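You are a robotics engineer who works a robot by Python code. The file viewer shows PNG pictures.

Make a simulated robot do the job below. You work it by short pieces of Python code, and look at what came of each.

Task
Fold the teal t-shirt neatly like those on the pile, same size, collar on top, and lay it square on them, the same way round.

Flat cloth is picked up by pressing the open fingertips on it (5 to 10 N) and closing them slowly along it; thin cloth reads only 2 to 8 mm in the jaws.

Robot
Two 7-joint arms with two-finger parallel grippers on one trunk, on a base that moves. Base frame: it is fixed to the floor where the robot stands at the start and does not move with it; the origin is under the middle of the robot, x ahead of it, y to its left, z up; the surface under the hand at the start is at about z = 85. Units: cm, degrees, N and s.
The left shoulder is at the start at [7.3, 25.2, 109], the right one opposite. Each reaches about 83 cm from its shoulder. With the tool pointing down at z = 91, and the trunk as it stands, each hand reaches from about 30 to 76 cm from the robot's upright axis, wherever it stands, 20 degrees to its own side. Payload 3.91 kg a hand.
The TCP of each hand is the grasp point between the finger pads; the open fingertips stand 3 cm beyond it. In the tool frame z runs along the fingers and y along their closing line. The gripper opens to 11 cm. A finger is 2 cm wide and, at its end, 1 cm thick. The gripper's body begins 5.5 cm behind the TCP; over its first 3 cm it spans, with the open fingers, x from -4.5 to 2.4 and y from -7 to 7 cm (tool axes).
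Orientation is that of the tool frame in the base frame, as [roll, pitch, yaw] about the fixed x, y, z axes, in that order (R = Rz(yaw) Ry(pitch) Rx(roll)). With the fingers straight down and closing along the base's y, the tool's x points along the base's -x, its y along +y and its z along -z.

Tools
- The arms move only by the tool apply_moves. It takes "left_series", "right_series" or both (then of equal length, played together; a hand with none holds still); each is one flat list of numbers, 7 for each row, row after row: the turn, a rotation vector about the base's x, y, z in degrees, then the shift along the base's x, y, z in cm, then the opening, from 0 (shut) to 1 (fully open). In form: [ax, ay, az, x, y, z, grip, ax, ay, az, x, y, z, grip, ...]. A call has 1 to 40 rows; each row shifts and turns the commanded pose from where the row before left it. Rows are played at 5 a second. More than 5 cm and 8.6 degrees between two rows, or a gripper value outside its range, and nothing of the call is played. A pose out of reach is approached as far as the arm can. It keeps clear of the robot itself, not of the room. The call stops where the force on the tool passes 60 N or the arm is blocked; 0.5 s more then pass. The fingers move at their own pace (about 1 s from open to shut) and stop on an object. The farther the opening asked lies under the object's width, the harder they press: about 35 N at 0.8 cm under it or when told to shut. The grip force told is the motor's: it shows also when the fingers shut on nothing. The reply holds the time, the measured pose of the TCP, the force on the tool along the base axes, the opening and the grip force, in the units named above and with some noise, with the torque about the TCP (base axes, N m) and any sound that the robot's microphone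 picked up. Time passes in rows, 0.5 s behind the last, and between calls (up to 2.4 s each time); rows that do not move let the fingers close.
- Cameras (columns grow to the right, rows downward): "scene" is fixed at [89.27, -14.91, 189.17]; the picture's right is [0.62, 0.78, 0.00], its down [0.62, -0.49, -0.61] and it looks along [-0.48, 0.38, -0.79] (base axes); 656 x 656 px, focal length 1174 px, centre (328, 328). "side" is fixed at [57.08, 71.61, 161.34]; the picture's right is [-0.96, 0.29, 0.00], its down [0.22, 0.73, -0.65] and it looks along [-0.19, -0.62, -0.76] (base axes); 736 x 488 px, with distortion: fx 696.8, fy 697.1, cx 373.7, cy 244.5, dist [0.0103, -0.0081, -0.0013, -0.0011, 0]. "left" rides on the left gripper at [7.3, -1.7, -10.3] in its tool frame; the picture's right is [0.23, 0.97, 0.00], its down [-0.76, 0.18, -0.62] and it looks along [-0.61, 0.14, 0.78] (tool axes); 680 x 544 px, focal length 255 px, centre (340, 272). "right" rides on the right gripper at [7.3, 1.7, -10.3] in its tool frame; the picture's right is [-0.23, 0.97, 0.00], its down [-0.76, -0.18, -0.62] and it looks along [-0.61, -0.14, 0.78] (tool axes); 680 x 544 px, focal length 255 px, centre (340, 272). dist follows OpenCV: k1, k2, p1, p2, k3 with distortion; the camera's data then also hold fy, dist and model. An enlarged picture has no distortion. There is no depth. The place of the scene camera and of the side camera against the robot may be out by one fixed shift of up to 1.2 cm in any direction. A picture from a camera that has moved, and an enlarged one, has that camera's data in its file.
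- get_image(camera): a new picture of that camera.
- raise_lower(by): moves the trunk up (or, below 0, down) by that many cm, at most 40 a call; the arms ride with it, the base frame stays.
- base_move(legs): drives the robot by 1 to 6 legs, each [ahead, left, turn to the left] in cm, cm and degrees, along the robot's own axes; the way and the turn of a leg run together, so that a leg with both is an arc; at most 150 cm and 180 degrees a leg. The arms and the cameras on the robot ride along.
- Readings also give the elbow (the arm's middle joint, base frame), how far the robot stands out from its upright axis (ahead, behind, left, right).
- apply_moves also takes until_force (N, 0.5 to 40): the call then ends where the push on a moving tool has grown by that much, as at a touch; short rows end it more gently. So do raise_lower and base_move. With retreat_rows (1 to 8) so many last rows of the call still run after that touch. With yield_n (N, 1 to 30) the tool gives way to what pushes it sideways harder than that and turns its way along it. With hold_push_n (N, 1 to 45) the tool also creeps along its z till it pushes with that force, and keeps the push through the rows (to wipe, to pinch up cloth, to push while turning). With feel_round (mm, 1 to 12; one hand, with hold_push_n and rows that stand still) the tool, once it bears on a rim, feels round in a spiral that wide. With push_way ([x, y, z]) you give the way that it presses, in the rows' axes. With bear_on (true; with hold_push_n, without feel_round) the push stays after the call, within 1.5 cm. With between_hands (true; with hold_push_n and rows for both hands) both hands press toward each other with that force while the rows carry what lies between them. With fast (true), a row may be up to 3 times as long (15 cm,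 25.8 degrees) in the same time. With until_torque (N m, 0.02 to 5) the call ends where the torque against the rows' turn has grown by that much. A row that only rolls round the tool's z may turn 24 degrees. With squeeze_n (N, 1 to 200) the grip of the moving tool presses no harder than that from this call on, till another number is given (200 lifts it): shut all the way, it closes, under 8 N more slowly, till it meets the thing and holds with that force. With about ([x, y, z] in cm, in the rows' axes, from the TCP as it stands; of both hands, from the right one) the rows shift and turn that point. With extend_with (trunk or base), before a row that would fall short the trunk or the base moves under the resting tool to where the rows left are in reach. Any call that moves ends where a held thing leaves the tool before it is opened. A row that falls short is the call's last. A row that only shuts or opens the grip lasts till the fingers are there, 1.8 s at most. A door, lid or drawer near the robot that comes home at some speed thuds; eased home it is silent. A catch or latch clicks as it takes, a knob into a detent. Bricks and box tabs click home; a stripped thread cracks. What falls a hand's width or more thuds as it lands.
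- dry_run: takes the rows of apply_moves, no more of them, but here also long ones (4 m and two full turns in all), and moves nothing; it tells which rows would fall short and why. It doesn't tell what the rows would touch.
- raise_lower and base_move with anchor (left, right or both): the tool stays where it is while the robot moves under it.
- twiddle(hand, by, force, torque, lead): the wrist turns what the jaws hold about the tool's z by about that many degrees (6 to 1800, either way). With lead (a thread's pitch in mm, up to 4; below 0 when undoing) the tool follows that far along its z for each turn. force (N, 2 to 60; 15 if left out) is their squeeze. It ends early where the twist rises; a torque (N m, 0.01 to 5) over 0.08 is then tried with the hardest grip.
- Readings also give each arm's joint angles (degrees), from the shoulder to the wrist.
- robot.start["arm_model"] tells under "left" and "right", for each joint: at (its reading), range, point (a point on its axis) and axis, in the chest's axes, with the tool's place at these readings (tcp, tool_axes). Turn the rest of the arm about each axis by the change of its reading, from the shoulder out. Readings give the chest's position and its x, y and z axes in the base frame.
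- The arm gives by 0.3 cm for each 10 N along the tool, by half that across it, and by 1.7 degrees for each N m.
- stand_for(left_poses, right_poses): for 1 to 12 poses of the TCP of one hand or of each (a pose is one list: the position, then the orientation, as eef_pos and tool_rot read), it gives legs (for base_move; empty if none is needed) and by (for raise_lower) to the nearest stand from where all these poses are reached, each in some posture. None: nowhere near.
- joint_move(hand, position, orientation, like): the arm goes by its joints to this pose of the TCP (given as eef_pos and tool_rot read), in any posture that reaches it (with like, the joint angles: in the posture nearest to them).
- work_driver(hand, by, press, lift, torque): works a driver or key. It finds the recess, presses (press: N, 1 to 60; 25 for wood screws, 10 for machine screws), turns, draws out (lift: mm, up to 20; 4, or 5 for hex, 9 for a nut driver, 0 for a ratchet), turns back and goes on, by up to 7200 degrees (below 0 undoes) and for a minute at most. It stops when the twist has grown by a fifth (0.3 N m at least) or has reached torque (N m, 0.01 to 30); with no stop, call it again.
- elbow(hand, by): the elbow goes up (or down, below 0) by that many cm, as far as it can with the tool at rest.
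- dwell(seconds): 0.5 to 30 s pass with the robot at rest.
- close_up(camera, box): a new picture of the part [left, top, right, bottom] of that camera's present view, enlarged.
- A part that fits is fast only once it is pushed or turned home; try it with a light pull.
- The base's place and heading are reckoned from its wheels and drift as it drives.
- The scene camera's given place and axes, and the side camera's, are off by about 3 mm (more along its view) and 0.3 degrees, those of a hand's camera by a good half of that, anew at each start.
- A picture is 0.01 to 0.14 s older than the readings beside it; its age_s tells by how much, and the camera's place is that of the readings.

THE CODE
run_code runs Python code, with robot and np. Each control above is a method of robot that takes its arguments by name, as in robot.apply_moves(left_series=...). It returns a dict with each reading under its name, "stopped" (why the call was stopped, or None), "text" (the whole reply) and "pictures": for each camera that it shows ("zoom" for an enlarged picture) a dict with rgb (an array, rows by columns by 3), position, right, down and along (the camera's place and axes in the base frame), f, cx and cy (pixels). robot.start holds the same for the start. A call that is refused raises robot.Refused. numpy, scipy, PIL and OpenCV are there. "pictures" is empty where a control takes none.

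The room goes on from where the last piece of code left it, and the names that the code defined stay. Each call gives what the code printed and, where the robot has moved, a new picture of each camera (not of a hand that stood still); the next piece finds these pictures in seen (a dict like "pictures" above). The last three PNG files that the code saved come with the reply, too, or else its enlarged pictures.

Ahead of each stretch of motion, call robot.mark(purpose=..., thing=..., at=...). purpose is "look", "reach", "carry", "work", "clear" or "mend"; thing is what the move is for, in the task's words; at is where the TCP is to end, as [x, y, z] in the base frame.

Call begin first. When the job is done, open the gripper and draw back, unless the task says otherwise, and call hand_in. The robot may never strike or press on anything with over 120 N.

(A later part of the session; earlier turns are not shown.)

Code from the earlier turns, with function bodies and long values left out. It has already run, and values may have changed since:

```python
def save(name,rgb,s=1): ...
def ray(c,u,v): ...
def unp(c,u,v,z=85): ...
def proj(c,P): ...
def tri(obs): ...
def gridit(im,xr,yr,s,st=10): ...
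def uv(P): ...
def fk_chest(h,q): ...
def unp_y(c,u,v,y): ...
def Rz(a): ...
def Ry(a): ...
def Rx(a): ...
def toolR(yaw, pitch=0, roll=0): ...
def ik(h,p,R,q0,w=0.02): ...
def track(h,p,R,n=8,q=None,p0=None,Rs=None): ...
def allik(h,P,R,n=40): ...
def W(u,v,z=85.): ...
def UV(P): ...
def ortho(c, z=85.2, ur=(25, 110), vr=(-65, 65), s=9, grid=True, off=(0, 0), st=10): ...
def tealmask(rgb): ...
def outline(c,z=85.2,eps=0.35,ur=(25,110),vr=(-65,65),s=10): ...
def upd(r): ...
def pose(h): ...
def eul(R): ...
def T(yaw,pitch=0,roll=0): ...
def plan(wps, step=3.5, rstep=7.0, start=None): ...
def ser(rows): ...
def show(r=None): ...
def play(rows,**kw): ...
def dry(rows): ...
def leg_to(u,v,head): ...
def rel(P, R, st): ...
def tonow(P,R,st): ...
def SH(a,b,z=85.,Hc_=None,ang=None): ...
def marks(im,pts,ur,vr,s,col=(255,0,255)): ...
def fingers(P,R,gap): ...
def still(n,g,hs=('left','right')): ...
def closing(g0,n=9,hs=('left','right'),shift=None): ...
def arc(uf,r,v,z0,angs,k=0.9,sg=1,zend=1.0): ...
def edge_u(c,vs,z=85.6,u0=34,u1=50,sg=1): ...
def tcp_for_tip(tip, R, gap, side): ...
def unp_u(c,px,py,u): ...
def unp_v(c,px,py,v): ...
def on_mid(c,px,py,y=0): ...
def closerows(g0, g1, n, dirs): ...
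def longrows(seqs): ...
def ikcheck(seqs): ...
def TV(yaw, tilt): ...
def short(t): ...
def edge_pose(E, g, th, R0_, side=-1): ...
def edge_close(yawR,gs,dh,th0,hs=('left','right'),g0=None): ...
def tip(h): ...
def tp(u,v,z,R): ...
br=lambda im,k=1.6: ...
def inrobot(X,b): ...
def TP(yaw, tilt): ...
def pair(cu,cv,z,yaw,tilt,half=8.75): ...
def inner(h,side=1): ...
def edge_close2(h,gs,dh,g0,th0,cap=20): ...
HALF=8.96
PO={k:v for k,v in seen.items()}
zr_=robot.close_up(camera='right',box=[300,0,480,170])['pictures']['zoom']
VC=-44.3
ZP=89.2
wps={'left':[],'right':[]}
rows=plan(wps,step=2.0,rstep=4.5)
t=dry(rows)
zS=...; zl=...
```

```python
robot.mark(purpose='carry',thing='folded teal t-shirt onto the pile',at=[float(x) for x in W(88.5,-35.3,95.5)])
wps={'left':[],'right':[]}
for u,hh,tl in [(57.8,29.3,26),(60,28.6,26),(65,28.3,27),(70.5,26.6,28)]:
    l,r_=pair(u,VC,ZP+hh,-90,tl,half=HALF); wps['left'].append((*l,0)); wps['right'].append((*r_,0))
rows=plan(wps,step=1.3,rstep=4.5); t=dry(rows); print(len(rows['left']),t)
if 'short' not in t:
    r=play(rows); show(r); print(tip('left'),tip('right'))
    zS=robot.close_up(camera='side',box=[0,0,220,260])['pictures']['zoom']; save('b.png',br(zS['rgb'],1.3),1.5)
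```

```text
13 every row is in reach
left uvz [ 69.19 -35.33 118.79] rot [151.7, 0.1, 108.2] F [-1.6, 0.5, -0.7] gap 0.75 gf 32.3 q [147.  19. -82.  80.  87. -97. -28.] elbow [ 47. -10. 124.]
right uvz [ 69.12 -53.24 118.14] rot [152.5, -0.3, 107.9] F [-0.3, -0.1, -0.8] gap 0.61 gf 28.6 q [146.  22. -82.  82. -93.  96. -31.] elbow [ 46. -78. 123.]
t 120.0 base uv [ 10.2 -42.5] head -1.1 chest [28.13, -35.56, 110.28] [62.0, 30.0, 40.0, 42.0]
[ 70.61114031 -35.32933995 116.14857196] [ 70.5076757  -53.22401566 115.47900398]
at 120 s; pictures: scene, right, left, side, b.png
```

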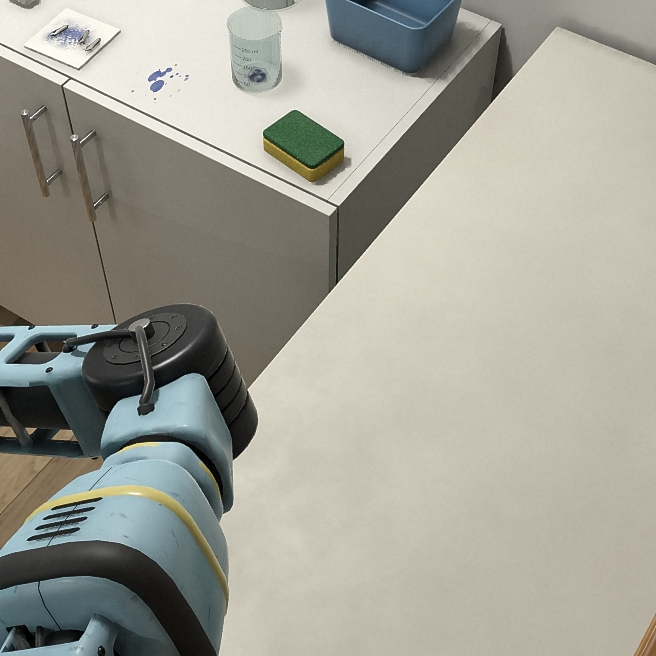

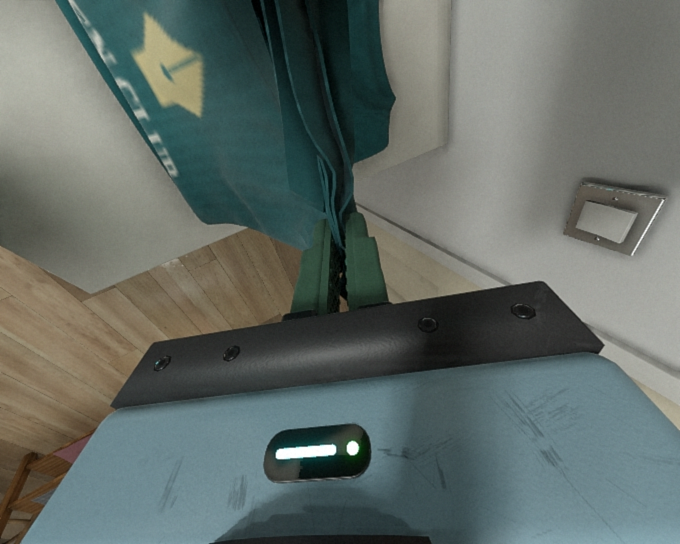

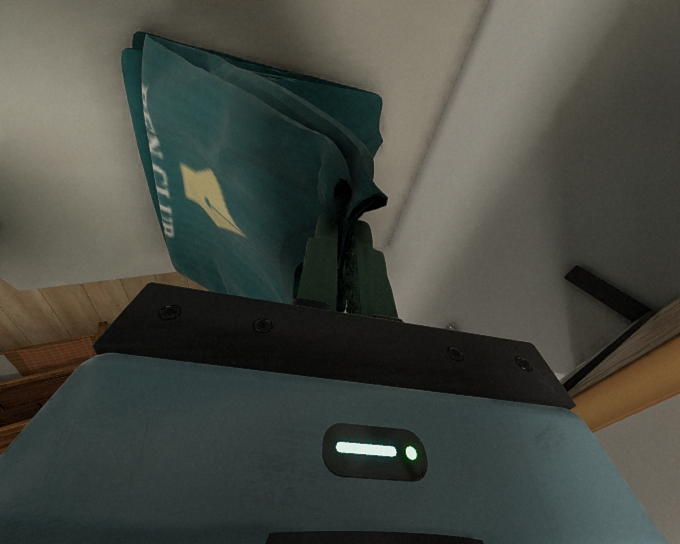

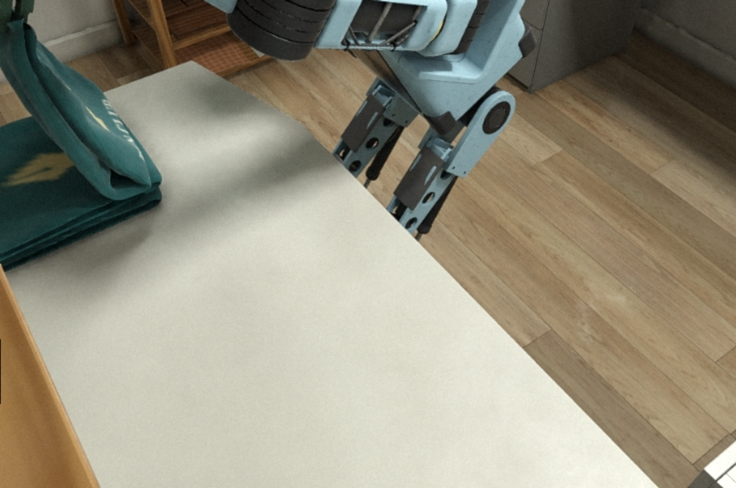

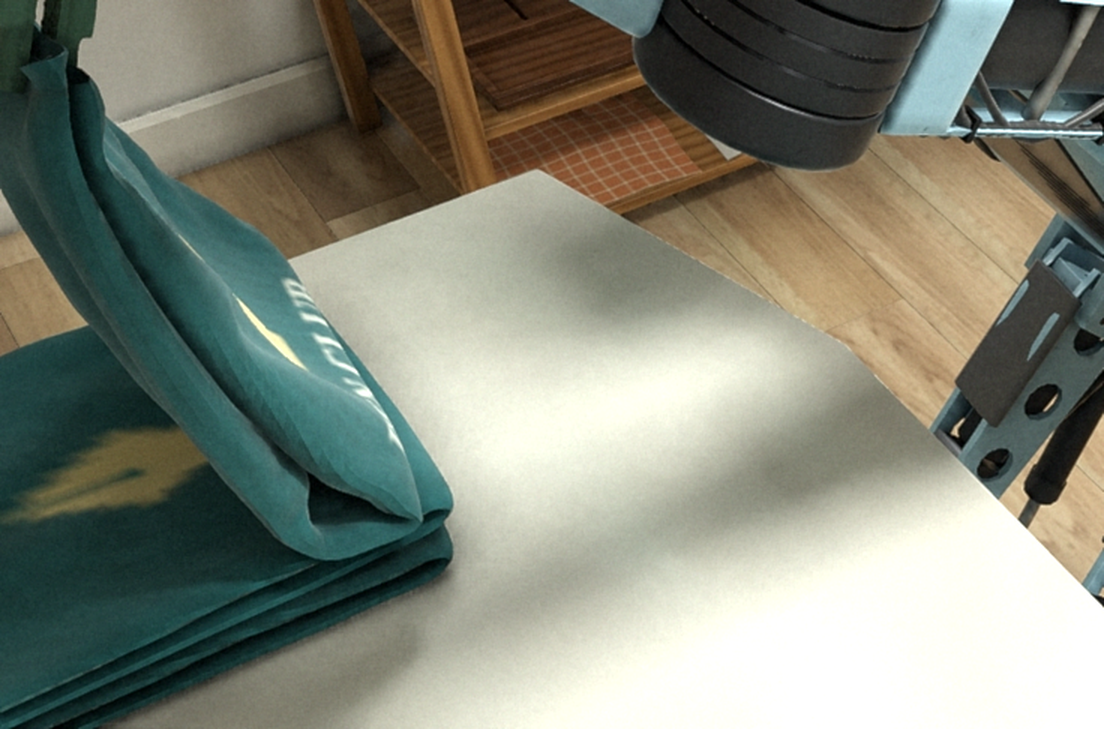

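```python
robot.mark(purpose='mend',thing='folded teal t-shirt: bring the fold end back in front of the pile',at=[float(x) for x in W(55.5,-35.3,119.5)])
wps={'left':[],'right':[]}
for u,hh,tl in [(65.5,31,28),(59.5,31.8,26),(57,30.5,24),(56.8,27.6,23)]:
    l,r_=pair(u,VC,ZP+hh,-90,tl,half=HALF); wps['left'].append((*l,0)); wps['right'].append((*r_,0))
rows=plan(wps,step=1.3,rstep=4.5); t=dry(rows); print(len(rows['left']),t)
if 'short' not in t:
    r=play(rows); show(r); print(tip('left'),tip('right'))
    zS=robot.close_up(camera='side',box=[0,0,220,260])['pictures']['zoom']; save('b.png',br(zS['rgb'],1.3),1.5)
```

```text
15 every row is in reach
left uvz [ 55.58 -35.39 119.89] rot [157.4, -0.2, 107.9] F [-0.8, 0.4, -0.1] gap 0.75 gf 32.7 q [ 152.   24.  -76.  102.  102. -106.   -9.] elbow [ 45.  -7. 126.]
right uvz [ 55.58 -53.32 119.22] rot [156.8, 0.0, 107.8] F [-0.3, -0.1, -0.4] gap 0.61 gf 28.5 q [150.  28. -76. 105. -79. 105. -12.] elbow [ 43. -82. 125.]
t 123.9 base uv [ 10.2 -42.5] head -1.1 chest [28.14, -35.56, 110.36] [48.0, 30.0, 43.0, 45.0]
[ 56.72819619 -35.37794982 117.12038622] [ 56.76673755 -53.32028872 116.46259398]
at 124 s; pictures: scene, right, left, side, b.png
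```

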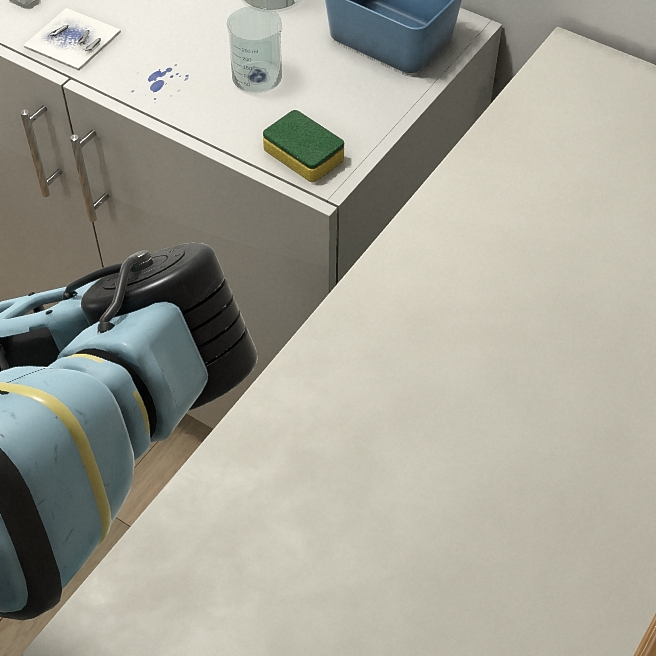

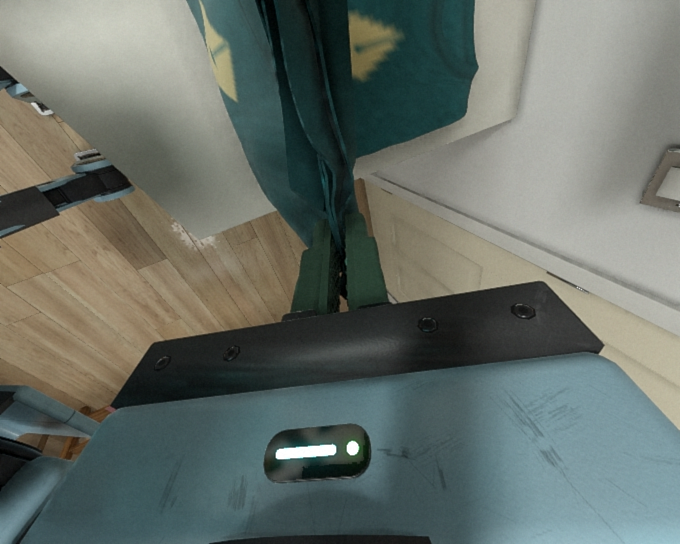

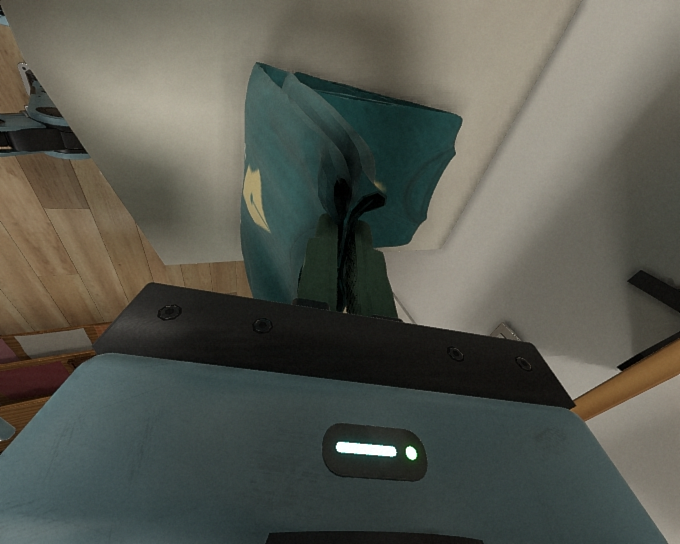

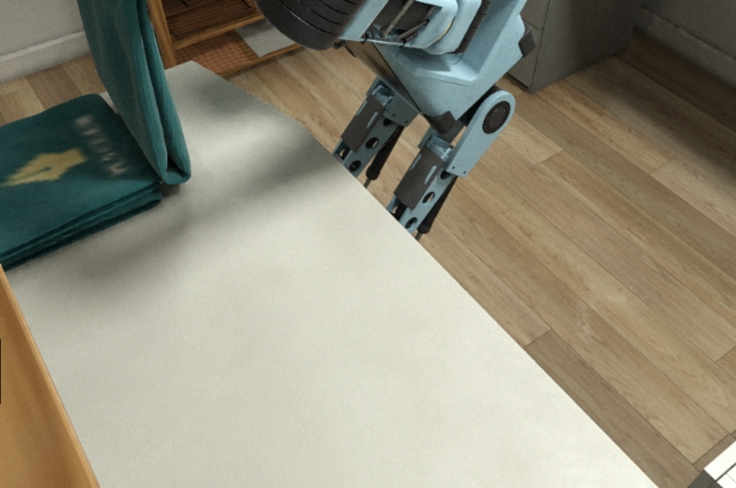

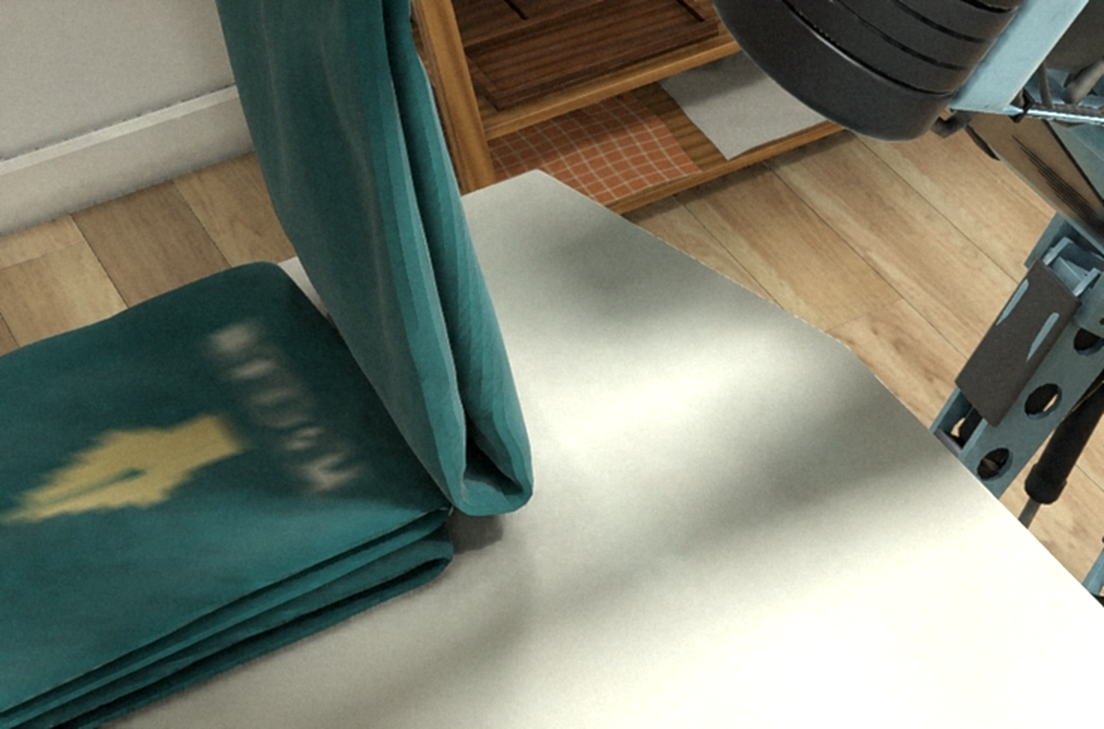

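```python
r=robot.get_image(camera='side'); save('s_side.png', r['pictures']['side']['rgb'],1.5) if False else None
print(r['text'])
```

```text
taken
at 125 s; pictures: none, as the robot has not moved
```

```python
show()
for c in ['side','scene','left']:
    r=robot.get_image(camera=c)
    print(c, list(r['pictures'].keys()))
    save(f's_{c}.png', r['pictures'][c]['rgb'],1.5)
```

```text
left uvz [ 55.58 -35.39 119.89] rot [157.4, -0.2, 107.9] F [-0.8, 0.4, -0.1] gap 0.75 gf 32.7 q [ 152.   24.  -76.  102.  102. -106.   -9.] elbow [ 45.  -7. 126.]
right uvz [ 55.58 -53.32 119.22] rot [156.8, 0.0, 107.8] F [-0.3, -0.1, -0.4] gap 0.61 gf 28.5 q [150.  28. -76. 105. -79. 105. -12.] elbow [ 43. -82. 125.]
t 123.9 base uv [ 10.2 -42.5] head -1.1 chest [28.14, -35.56, 110.36] [48.0, 30.0, 43.0, 45.0]
side ['side']
scene ['scene']
left ['left']
at 125 s; pictures: s_side.png, s_scene.png, s_left.png
```

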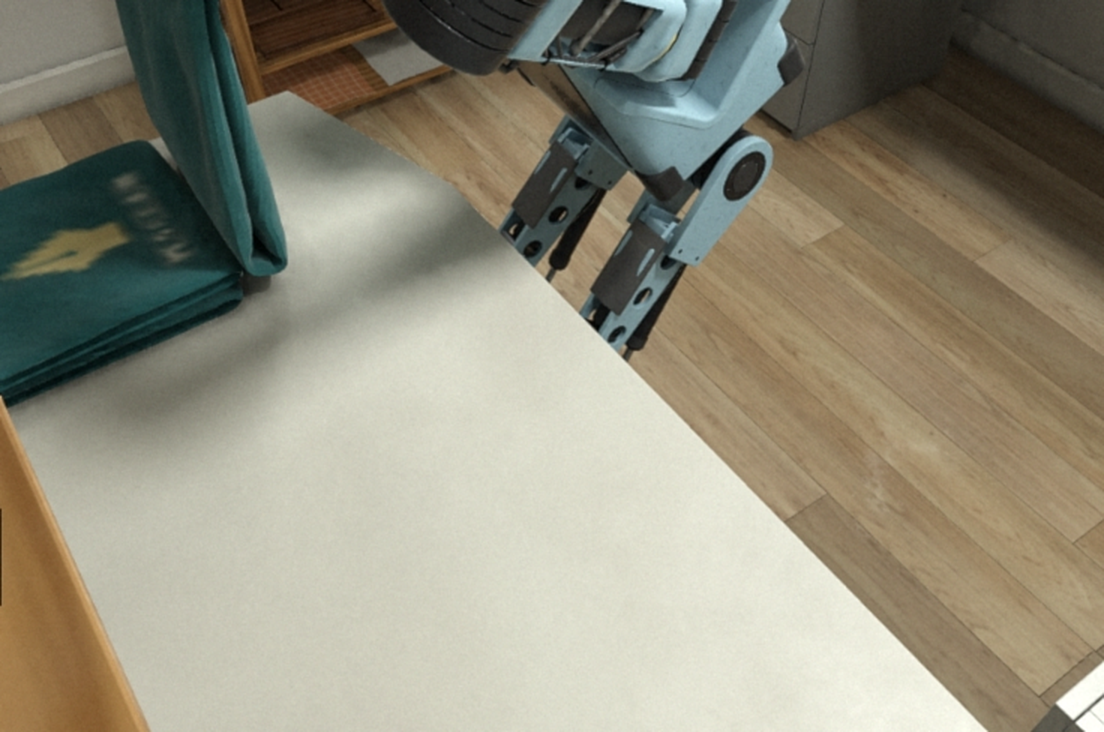

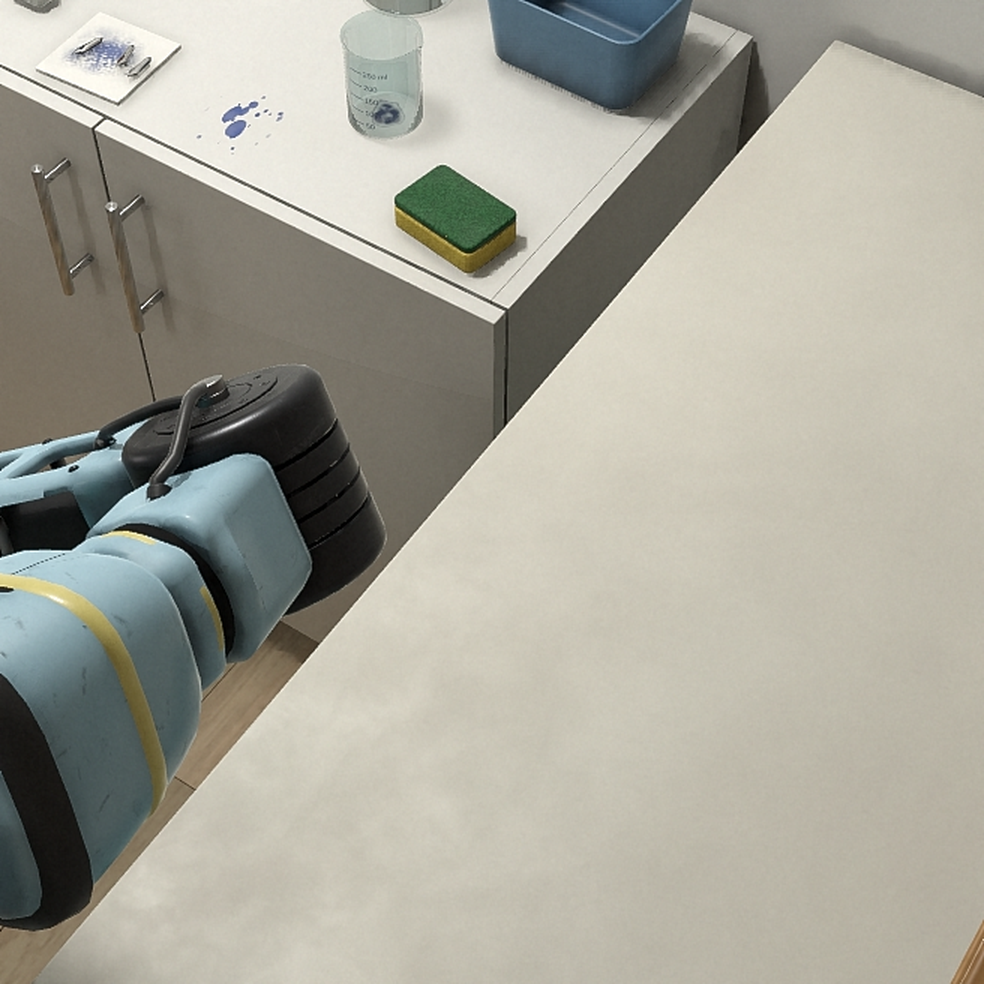

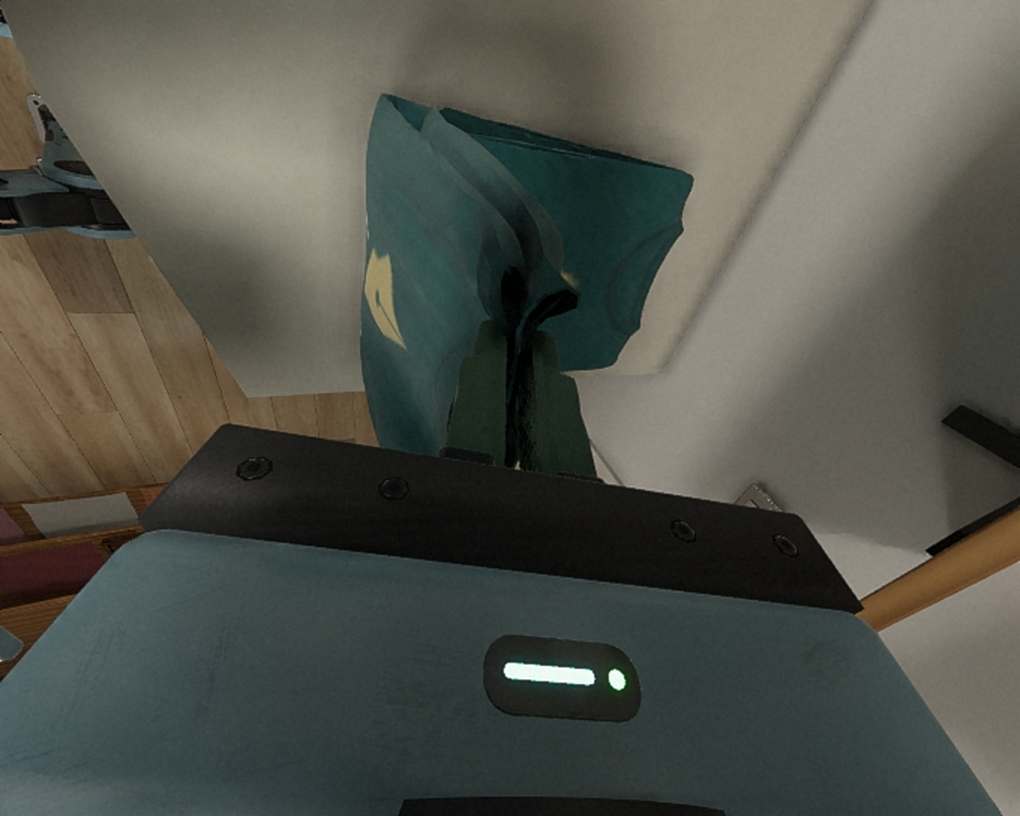

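```python
robot.mark(purpose='carry',thing='folded teal t-shirt onto the pile',at=[float(x) for x in W(88.5,-35.3,95.5)])
wps={'left':[],'right':[]}
for u,hh,tl in [(57.8,27.1,24),(61.2,24.5,26),(67,20.3,27),(73.5,15.3,26)]:
    l,r_=pair(u,VC,ZP+hh,-90,tl,half=HALF); wps['left'].append((*l,0)); wps['right'].append((*r_,0))
rows=plan(wps,step=1.4,rstep=4.5); t=dry(rows); print(len(rows['left']),t)
if 'short' not in t:
    r=play(rows); show(r)
    z=robot.close_up(camera='side',box=[0,0,260,300]); save('z.png',br(z['pictures']['zoom']['rgb'],1.5))
```

```text
15 every row is in reach
left uvz [ 72.2  -35.41 107.5 ] rot [153.8, 0.2, 107.8] F [-1.5, 0.4, 0.0] gap 0.75 gf 32.1 q [137.  21. -88.  84.  81. -88. -26.] elbow [ 49.  -9. 119.]
right uvz [ 72.17 -53.23 106.9 ] rot [153.9, 0.0, 108.1] F [-0.6, -0.6, -0.3] gap 0.61 gf 28.6 q [ 135.   23.  -87.   85. -100.   88.  -29.] elbow [ 47. -79. 118.]
t 128.1 base uv [ 10.2 -42.5] head -1.1 chest [28.1, -35.57, 110.36] [65.0, 30.0, 41.0, 42.0]
at 128 s; pictures: scene, right, left, side, z.png
```

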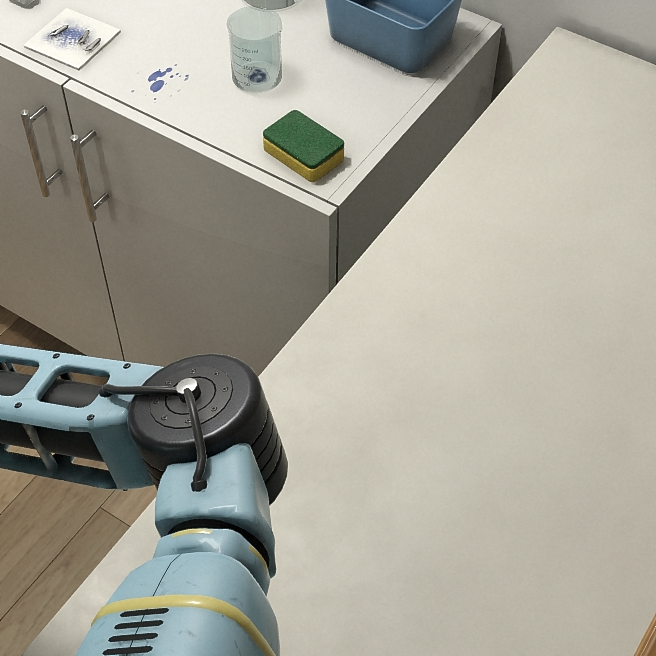

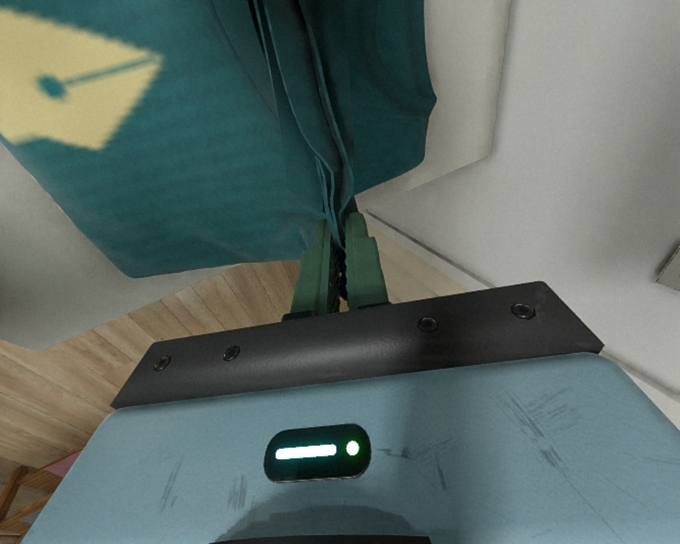

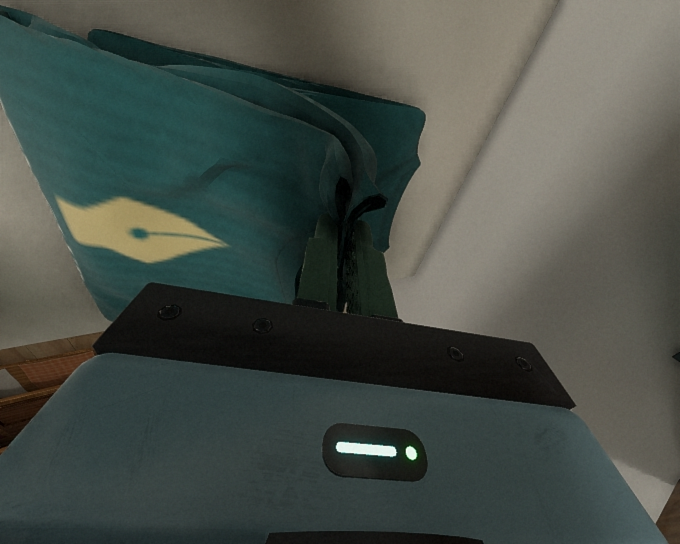

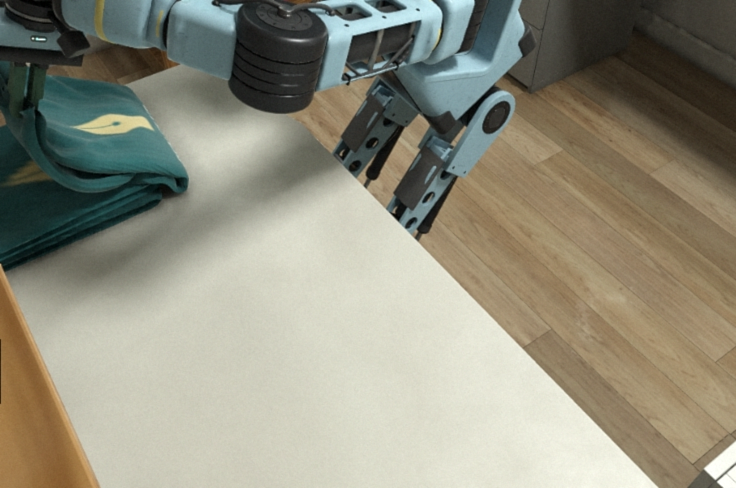

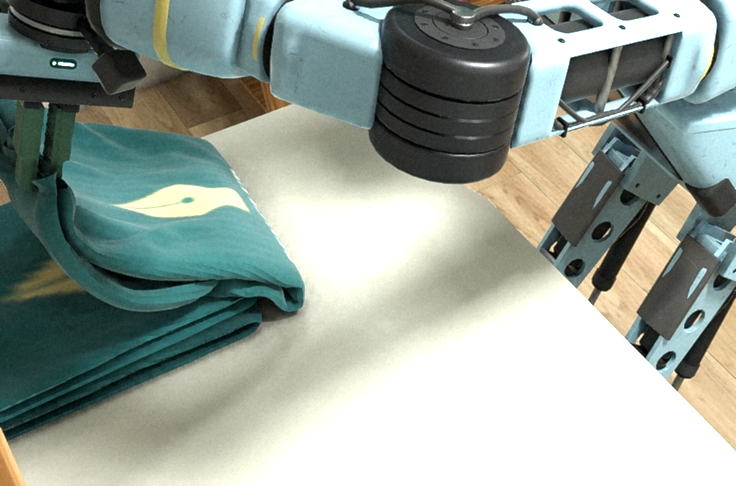

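```python
z=robot.close_up(camera='side',box=[90,120,220,230]); save('z.png',br(z['pictures']['zoom']['rgb'],1.8),1.3)
z2=robot.close_up(camera='left',box=[0,0,240,192]); save('z2.png',br(z2['pictures']['zoom']['rgb'],2.0),1.3)
```

```text
at 128 s; pictures: z.png, z2.png
```

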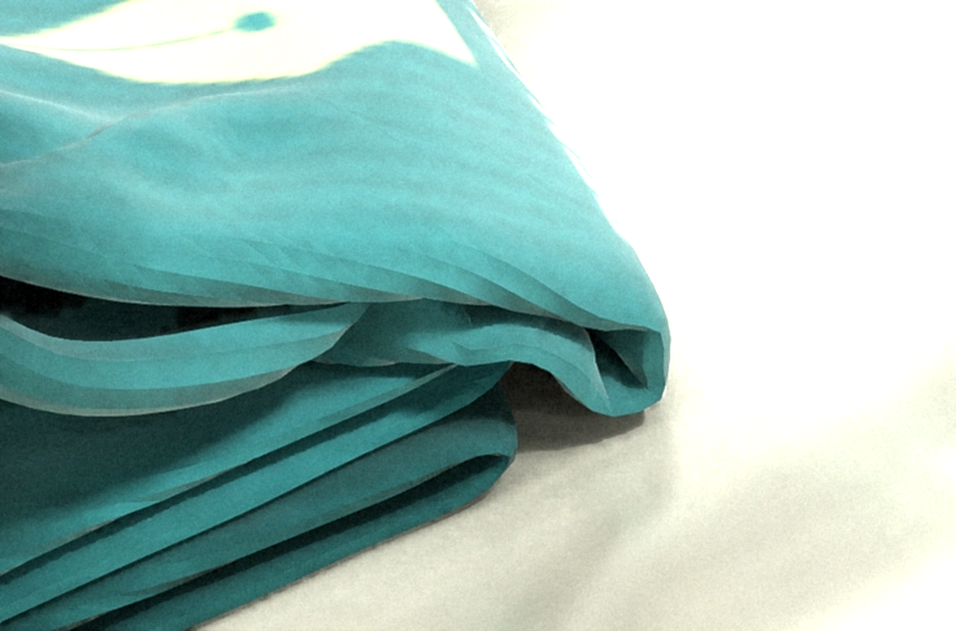

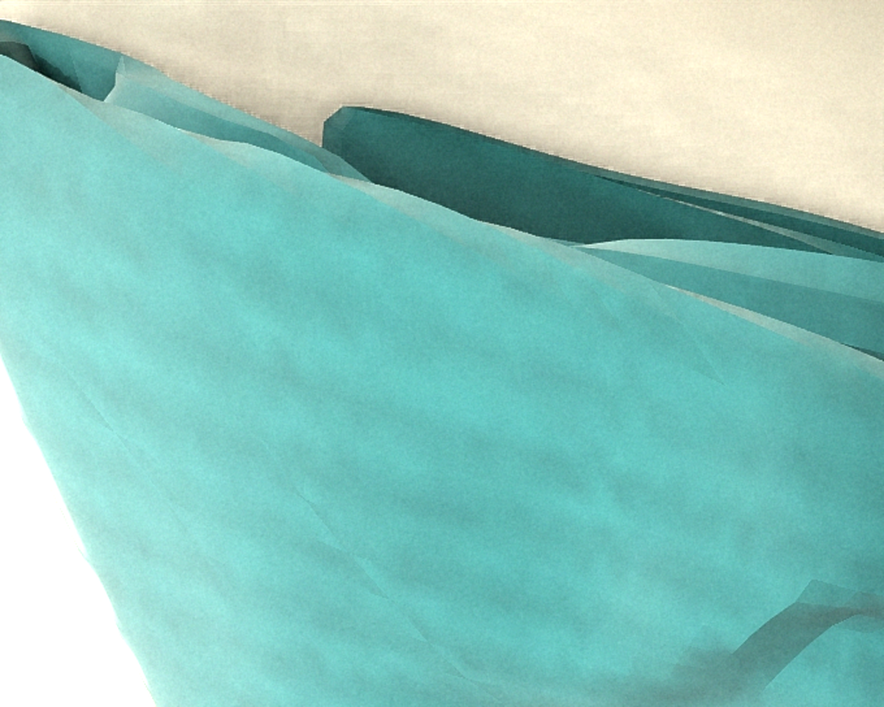

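```python
lg=leg_to(24.5,-42.5,0); print(lg)
r=upd(robot.base_move(legs=[lg],anchor='both')); show(r); print(r['text'][:300])
z=robot.close_up(camera='side',box=[0,0,260,300]); save('z.png',br(z['pictures']['zoom']['rgb'],1.3))
```

```text
[14.282461634873206, 0.10288615183304396, 1.1000000000000014]
STOPPED: stopped in leg 1: the robot was blocked (the scanner: something stands in the base's way); the commanded pose is now the measured one
left uvz [ 72.16 -35.47 107.57] rot [154.3, 0.0, 107.9] F [-1.4, 0.4, -0.3] gap 0.75 gf 32.3 q [139.  26. -85. 107.  85. -94.  -9.] elbow [ 58.  -6. 120.]
right uvz [ 72.13 -53.34 106.84] rot [153.7, 0.0, 108.1] F [0.2, -0.2, -0.5] gap 0.61 gf 28.3 q [138.  32. -85. 111. -96.  93. -12.] elbow [ 56. -83. 119.]
t 133.5 base uv [ 20.7 -42.6] head -0.4 chest [38.22, -32.29, 110.28] [54.0, 30.0, 43.0, 46.0]
t: 133.5
left_eef_pos: [79.59, -11.43, 107.57]
left_tool_rot: [154.3, 0.0, 107.9]
left_wrist_force: [-1.4, 0.4, -0.3]
left_moment: [-0.11, -0.17, 0.03]
left_finger_gap: 0.75
left_grasp_force: 32.3
left_joint angles: [139.3, 26.0, -85.0, 107.2, 84.8, -93.9, -9.0]
left_elbow: [56.7, 12.5, 119.7]
right
at 133 s; pictures: scene, side, z.png
```

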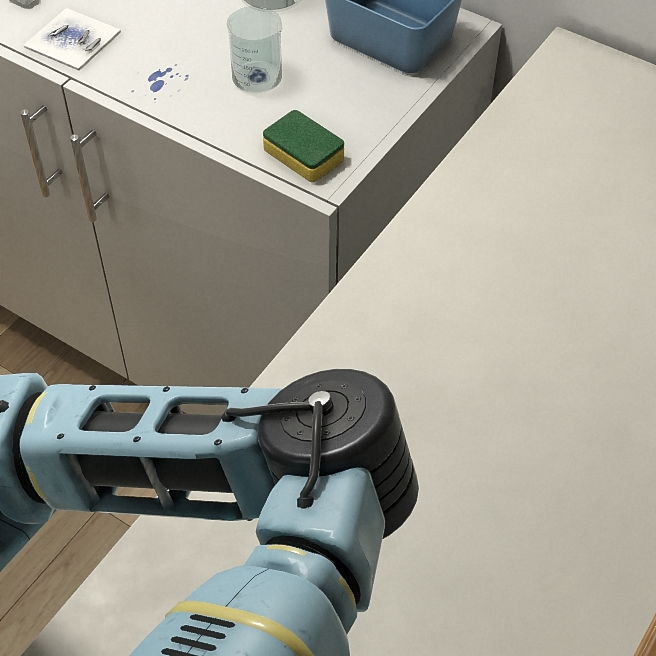

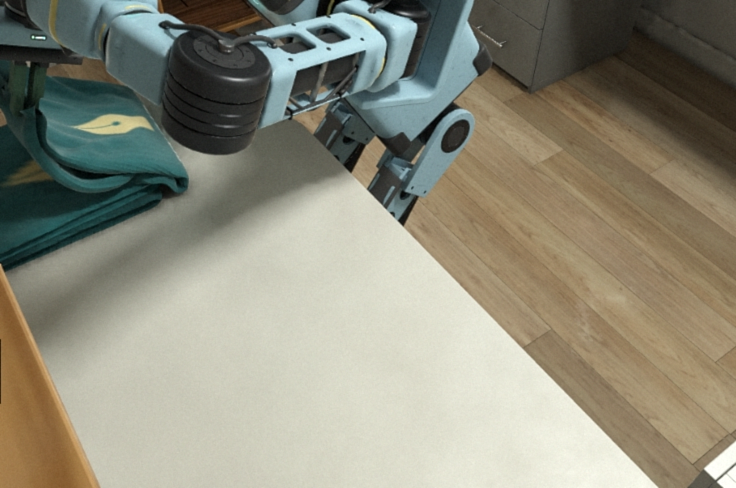

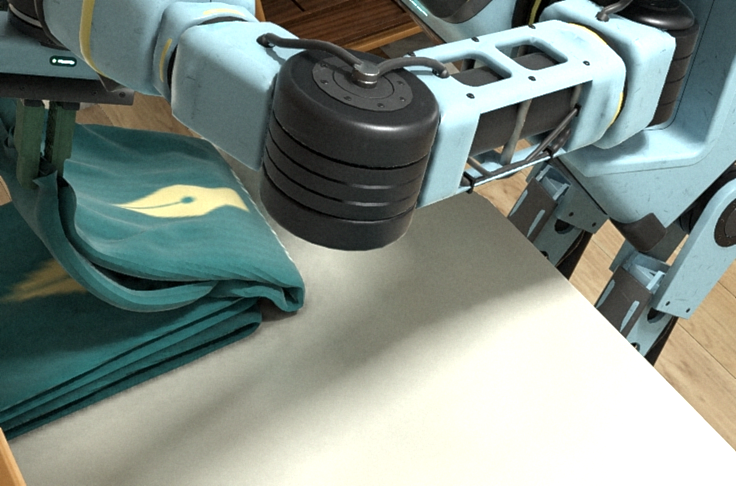

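```python
print(r['text'][-700:])
for uf in (87,88.5,90):
  for tl in (10,5,0,-5,-10):
    wps={'left':[],'right':[]}
    for u,hh,t_ in [(79,10.5,20),(84.5,6,(20+tl)/2),(uf,3,tl)]:
        l,r_=pair(u,VC,ZP+hh,-90,t_,half=HALF); wps['left'].append((*l,0)); wps['right'].append((*r_,0))
    rows=plan(wps,step=1.4,rstep=4.5); t=dry(rows); print(uf,tl,len(rows['left']),t[:330])
```

```text
7]
right_eef_pos: [85.08, -28.44, 106.84]
right_tool_rot: [153.7, 0.0, 108.1]
right_wrist_force: [0.2, -0.2, -0.5]
right_moment: [0.02, 0.02, 0.1]
right_finger_gap: 0.61
right_grasp_force: 28.3
right_joint angles: [138.4, 31.7, -85.1, 111.0, -96.2, 92.8, -11.5]
right_elbow: [79.0, -61.41, 118.81]
trunk travel left (down, up): [-35.7, 15.7]
robot x, y, heading: [32.83, -34.13, 17.6]
stands out: [54.0, 30.0, 43.0, 46.0]
chest position: [38.22, -32.29, 110.28]
chest axes: [[0.8231, 0.2615, -0.5041], [-0.3028, 0.953, 0.0], [0.4804, 0.1527, 0.8636]]
stops so far: 1
stopped in leg 1: the robot was blocked (the scanner: something stands in the base's way); the commanded pose is now the measured one
87 10 14 every row is in reach
87 5 14 every row is in reach
87 0 14 every row is in reach
87 -5 14 every row is in reach
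87 -10 15 left hand would fall short: row 15 (row 15: the arm is stretched; short by 0.6 cm and 2.0 degrees; no clear posture reaches the last pose from here; it does with the base 10.0 cm ahead and 0.0 to the left; it does with the tool turned by [9.0, -29.0, 0.0] degrees about the base axes; with extend_with the robot looks for a place 
88.5 10 15 every row is in reach
88.5 5 15 every row is in reach
88.5 0 15 every row is in reach
88.5 -5 15 left hand would fall short: row 15 (row 15: the arm is stretched; short by 0.4 cm and 1.0 degrees; no clear posture reaches the last pose from here; it does with the base 10.0 cm ahead and 0.0 to the left; it does with the tool turned by [9.0, -29.0, 0.0] degrees about the base axes; with extend_with the robot looks for a place 
88.5 -10 15 left hand would fall short: row 15 (row 15: the arm is stretched; short by 1.6 cm and 4.0 degrees; no clear posture reaches the last pose from here; it does with the base 10.0 cm ahead and 0.0 to the left; it does with the tool turned by [9.0, -29.0, 0.0] degrees about the base axes; with extend_with the robot looks for a place 
90 10 16 every row is in reach
90 5 16 every row is in reach
90 0 16 every row is in reach
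90 -5 16 left hand would fall short: row 16 (row 16: the arm is stretched; short by 1.5 cm and 3.0 degrees; no clear posture reaches the last pose from here; it does with the base 10.0 cm ahead and 0.0 to the left; it does with the tool turned by [9.0, -29.0, 0.0] degrees about the base axes; with extend_with the robot looks for a place 
90 -10 16 left hand would fall short: row 15, 16 (row 15: the arm is stretched; short by 1.2 cm and 2.0 degrees; no clear posture reaches the last pose from here; it does with the base 10.0 cm ahead and 0.0 to the left; it does with the tool turned by [9.0, -29.0, 0.0] degrees about the base axes; with extend_with the robot looks for a pl
at 133 s; pictures: scene, side
```

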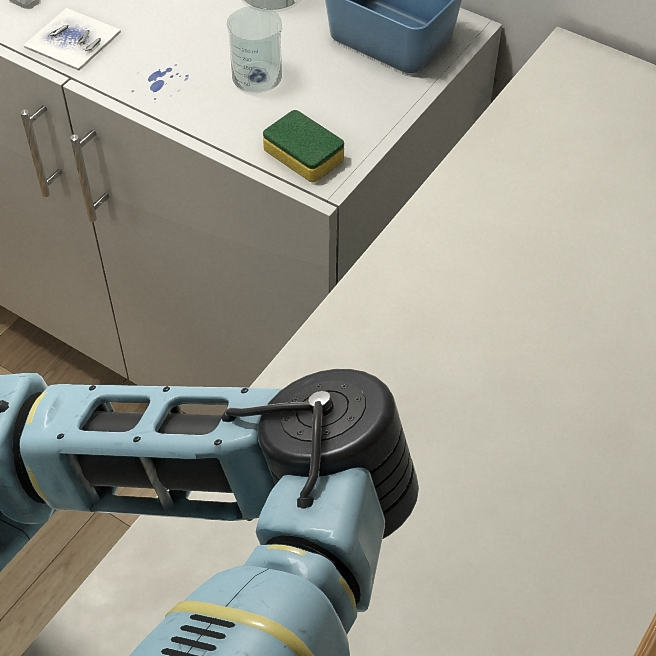

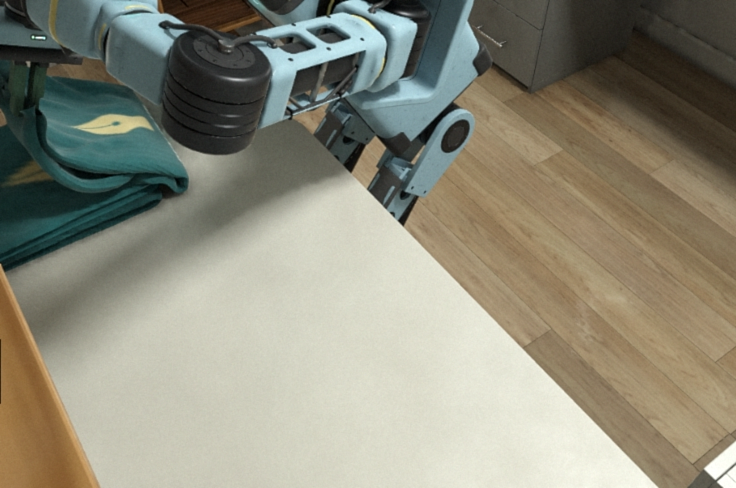

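```python
cl=robot.get_image(camera='left')['pictures']['left']; cr=robot.get_image(camera='right')['pictures']['right']; cs=robot.get_image(camera='side')['pictures']['side']
a=ortho(cl,90.0,(48,100),(-66,-22),14,st=5); b=ortho(cr,89.4,(48,100),(-66,-22),14,st=5); c=ortho(cs,89.5,(48,100),(-66,-22),14,st=5)
save('o.png',np.hstack([br(np.asarray(a),1.6),br(np.asarray(b),1.3),br(np.asarray(c),1.5)]))
```

```text
at 133 s; pictures: o.png
```

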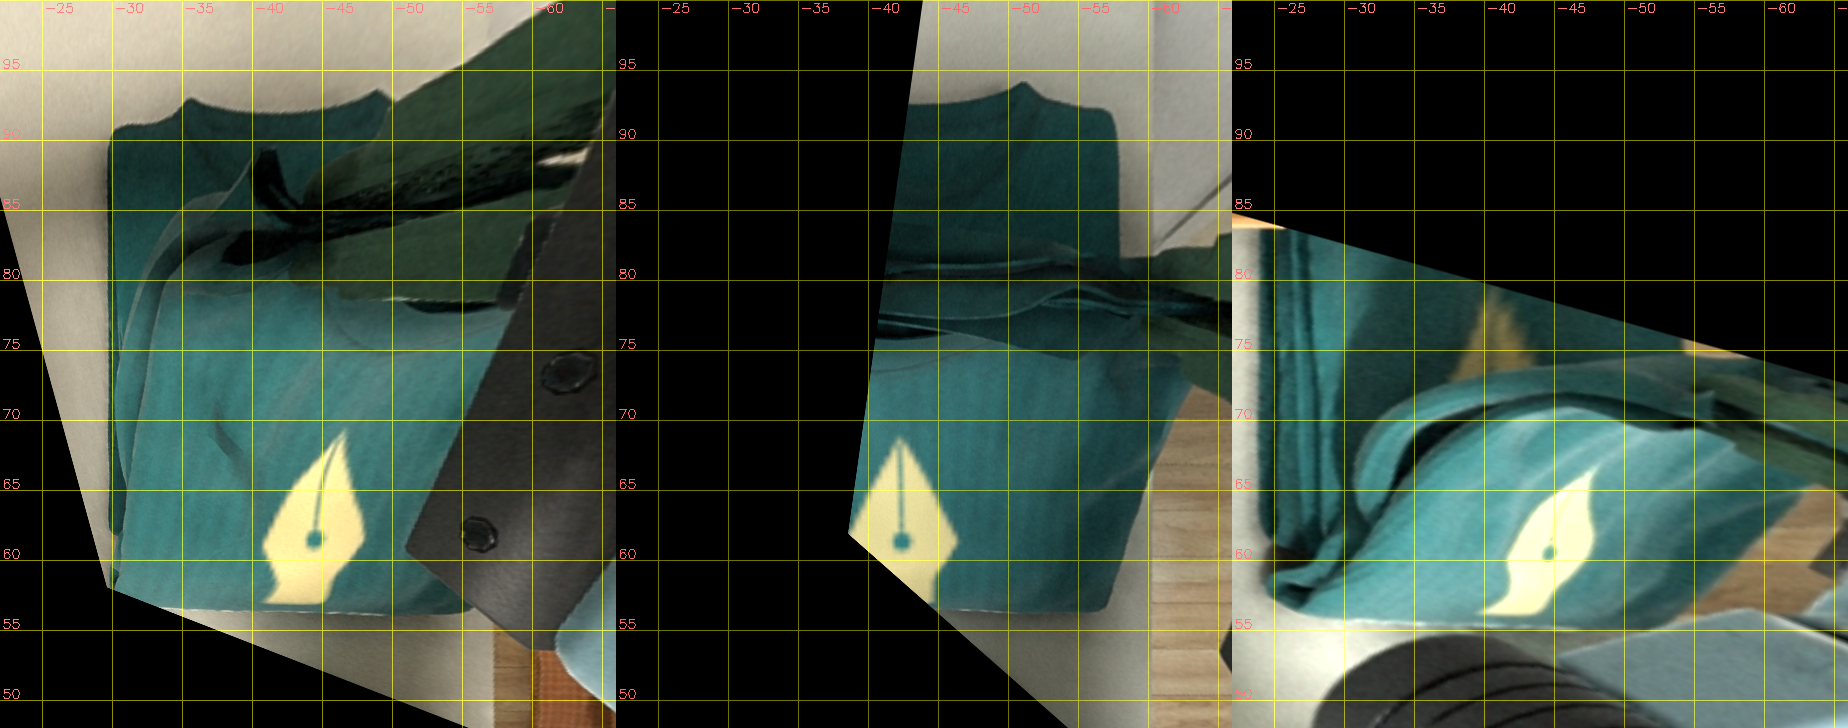

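```python
am=robot.start['arm_model']['left']
print({k:(v if k!='joints' else None) for k,v in am.items()} if isinstance(am,dict) else am)
try:
    J=am['joints']
    tcp=np.array(am['tcp']); A=np.array(am['tool_axes'])
    for j in J: print(j, np.round(A@(np.array(j['point'])-tcp),1), np.round(A@np.array(j['axis']),2))
except Exception as e: print(e)
z=robot.close_up(camera='side',box=[0,0,200,160]); save('z.png',br(z['pictures']['zoom']['rgb'],1.0))
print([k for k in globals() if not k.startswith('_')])
```

```text
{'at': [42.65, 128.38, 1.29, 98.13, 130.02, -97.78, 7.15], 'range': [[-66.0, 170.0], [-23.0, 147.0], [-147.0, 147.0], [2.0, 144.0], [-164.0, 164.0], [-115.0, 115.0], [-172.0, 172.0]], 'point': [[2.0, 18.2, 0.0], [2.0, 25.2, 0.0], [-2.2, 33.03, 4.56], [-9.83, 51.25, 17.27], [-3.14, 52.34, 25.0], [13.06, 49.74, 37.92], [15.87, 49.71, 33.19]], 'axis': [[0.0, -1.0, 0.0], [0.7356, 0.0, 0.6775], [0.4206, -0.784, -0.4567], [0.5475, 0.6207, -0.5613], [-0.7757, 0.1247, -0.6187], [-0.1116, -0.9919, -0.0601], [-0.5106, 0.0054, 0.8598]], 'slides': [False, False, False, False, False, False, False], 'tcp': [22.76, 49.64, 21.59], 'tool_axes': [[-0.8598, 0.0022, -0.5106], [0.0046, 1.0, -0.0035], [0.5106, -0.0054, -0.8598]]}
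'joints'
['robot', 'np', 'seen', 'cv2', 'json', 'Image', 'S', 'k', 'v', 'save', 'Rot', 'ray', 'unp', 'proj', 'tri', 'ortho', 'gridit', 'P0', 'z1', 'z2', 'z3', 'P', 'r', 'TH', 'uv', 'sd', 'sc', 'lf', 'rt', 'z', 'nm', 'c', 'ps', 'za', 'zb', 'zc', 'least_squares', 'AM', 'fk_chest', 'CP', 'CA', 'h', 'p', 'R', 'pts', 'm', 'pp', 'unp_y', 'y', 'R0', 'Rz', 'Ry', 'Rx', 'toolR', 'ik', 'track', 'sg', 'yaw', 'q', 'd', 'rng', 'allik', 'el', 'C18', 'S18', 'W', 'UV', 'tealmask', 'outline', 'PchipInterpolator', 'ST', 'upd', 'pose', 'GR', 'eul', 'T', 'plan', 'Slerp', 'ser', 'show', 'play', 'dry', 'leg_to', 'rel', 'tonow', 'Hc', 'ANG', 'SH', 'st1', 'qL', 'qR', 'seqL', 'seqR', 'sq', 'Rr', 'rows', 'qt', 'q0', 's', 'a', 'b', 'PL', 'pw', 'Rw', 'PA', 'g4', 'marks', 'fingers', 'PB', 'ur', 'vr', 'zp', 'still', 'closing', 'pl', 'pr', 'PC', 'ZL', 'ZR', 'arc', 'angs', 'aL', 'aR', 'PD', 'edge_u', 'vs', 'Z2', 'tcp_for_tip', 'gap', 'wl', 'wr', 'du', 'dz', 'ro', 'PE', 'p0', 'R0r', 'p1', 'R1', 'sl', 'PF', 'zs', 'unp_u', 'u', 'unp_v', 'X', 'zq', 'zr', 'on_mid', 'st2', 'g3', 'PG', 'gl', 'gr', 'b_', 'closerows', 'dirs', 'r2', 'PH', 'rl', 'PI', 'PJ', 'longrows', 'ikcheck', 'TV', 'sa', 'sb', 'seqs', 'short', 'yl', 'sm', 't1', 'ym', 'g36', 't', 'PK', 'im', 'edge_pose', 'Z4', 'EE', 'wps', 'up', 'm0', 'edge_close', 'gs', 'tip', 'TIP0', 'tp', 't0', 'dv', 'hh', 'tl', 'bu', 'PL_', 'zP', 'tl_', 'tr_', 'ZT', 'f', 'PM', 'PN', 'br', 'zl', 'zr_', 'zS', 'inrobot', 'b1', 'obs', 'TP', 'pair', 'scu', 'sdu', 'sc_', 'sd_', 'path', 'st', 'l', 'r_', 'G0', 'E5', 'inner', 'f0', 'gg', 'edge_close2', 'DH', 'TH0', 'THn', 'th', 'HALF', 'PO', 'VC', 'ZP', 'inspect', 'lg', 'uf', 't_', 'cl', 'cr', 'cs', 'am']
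at 133 s; pictures: z.png
```

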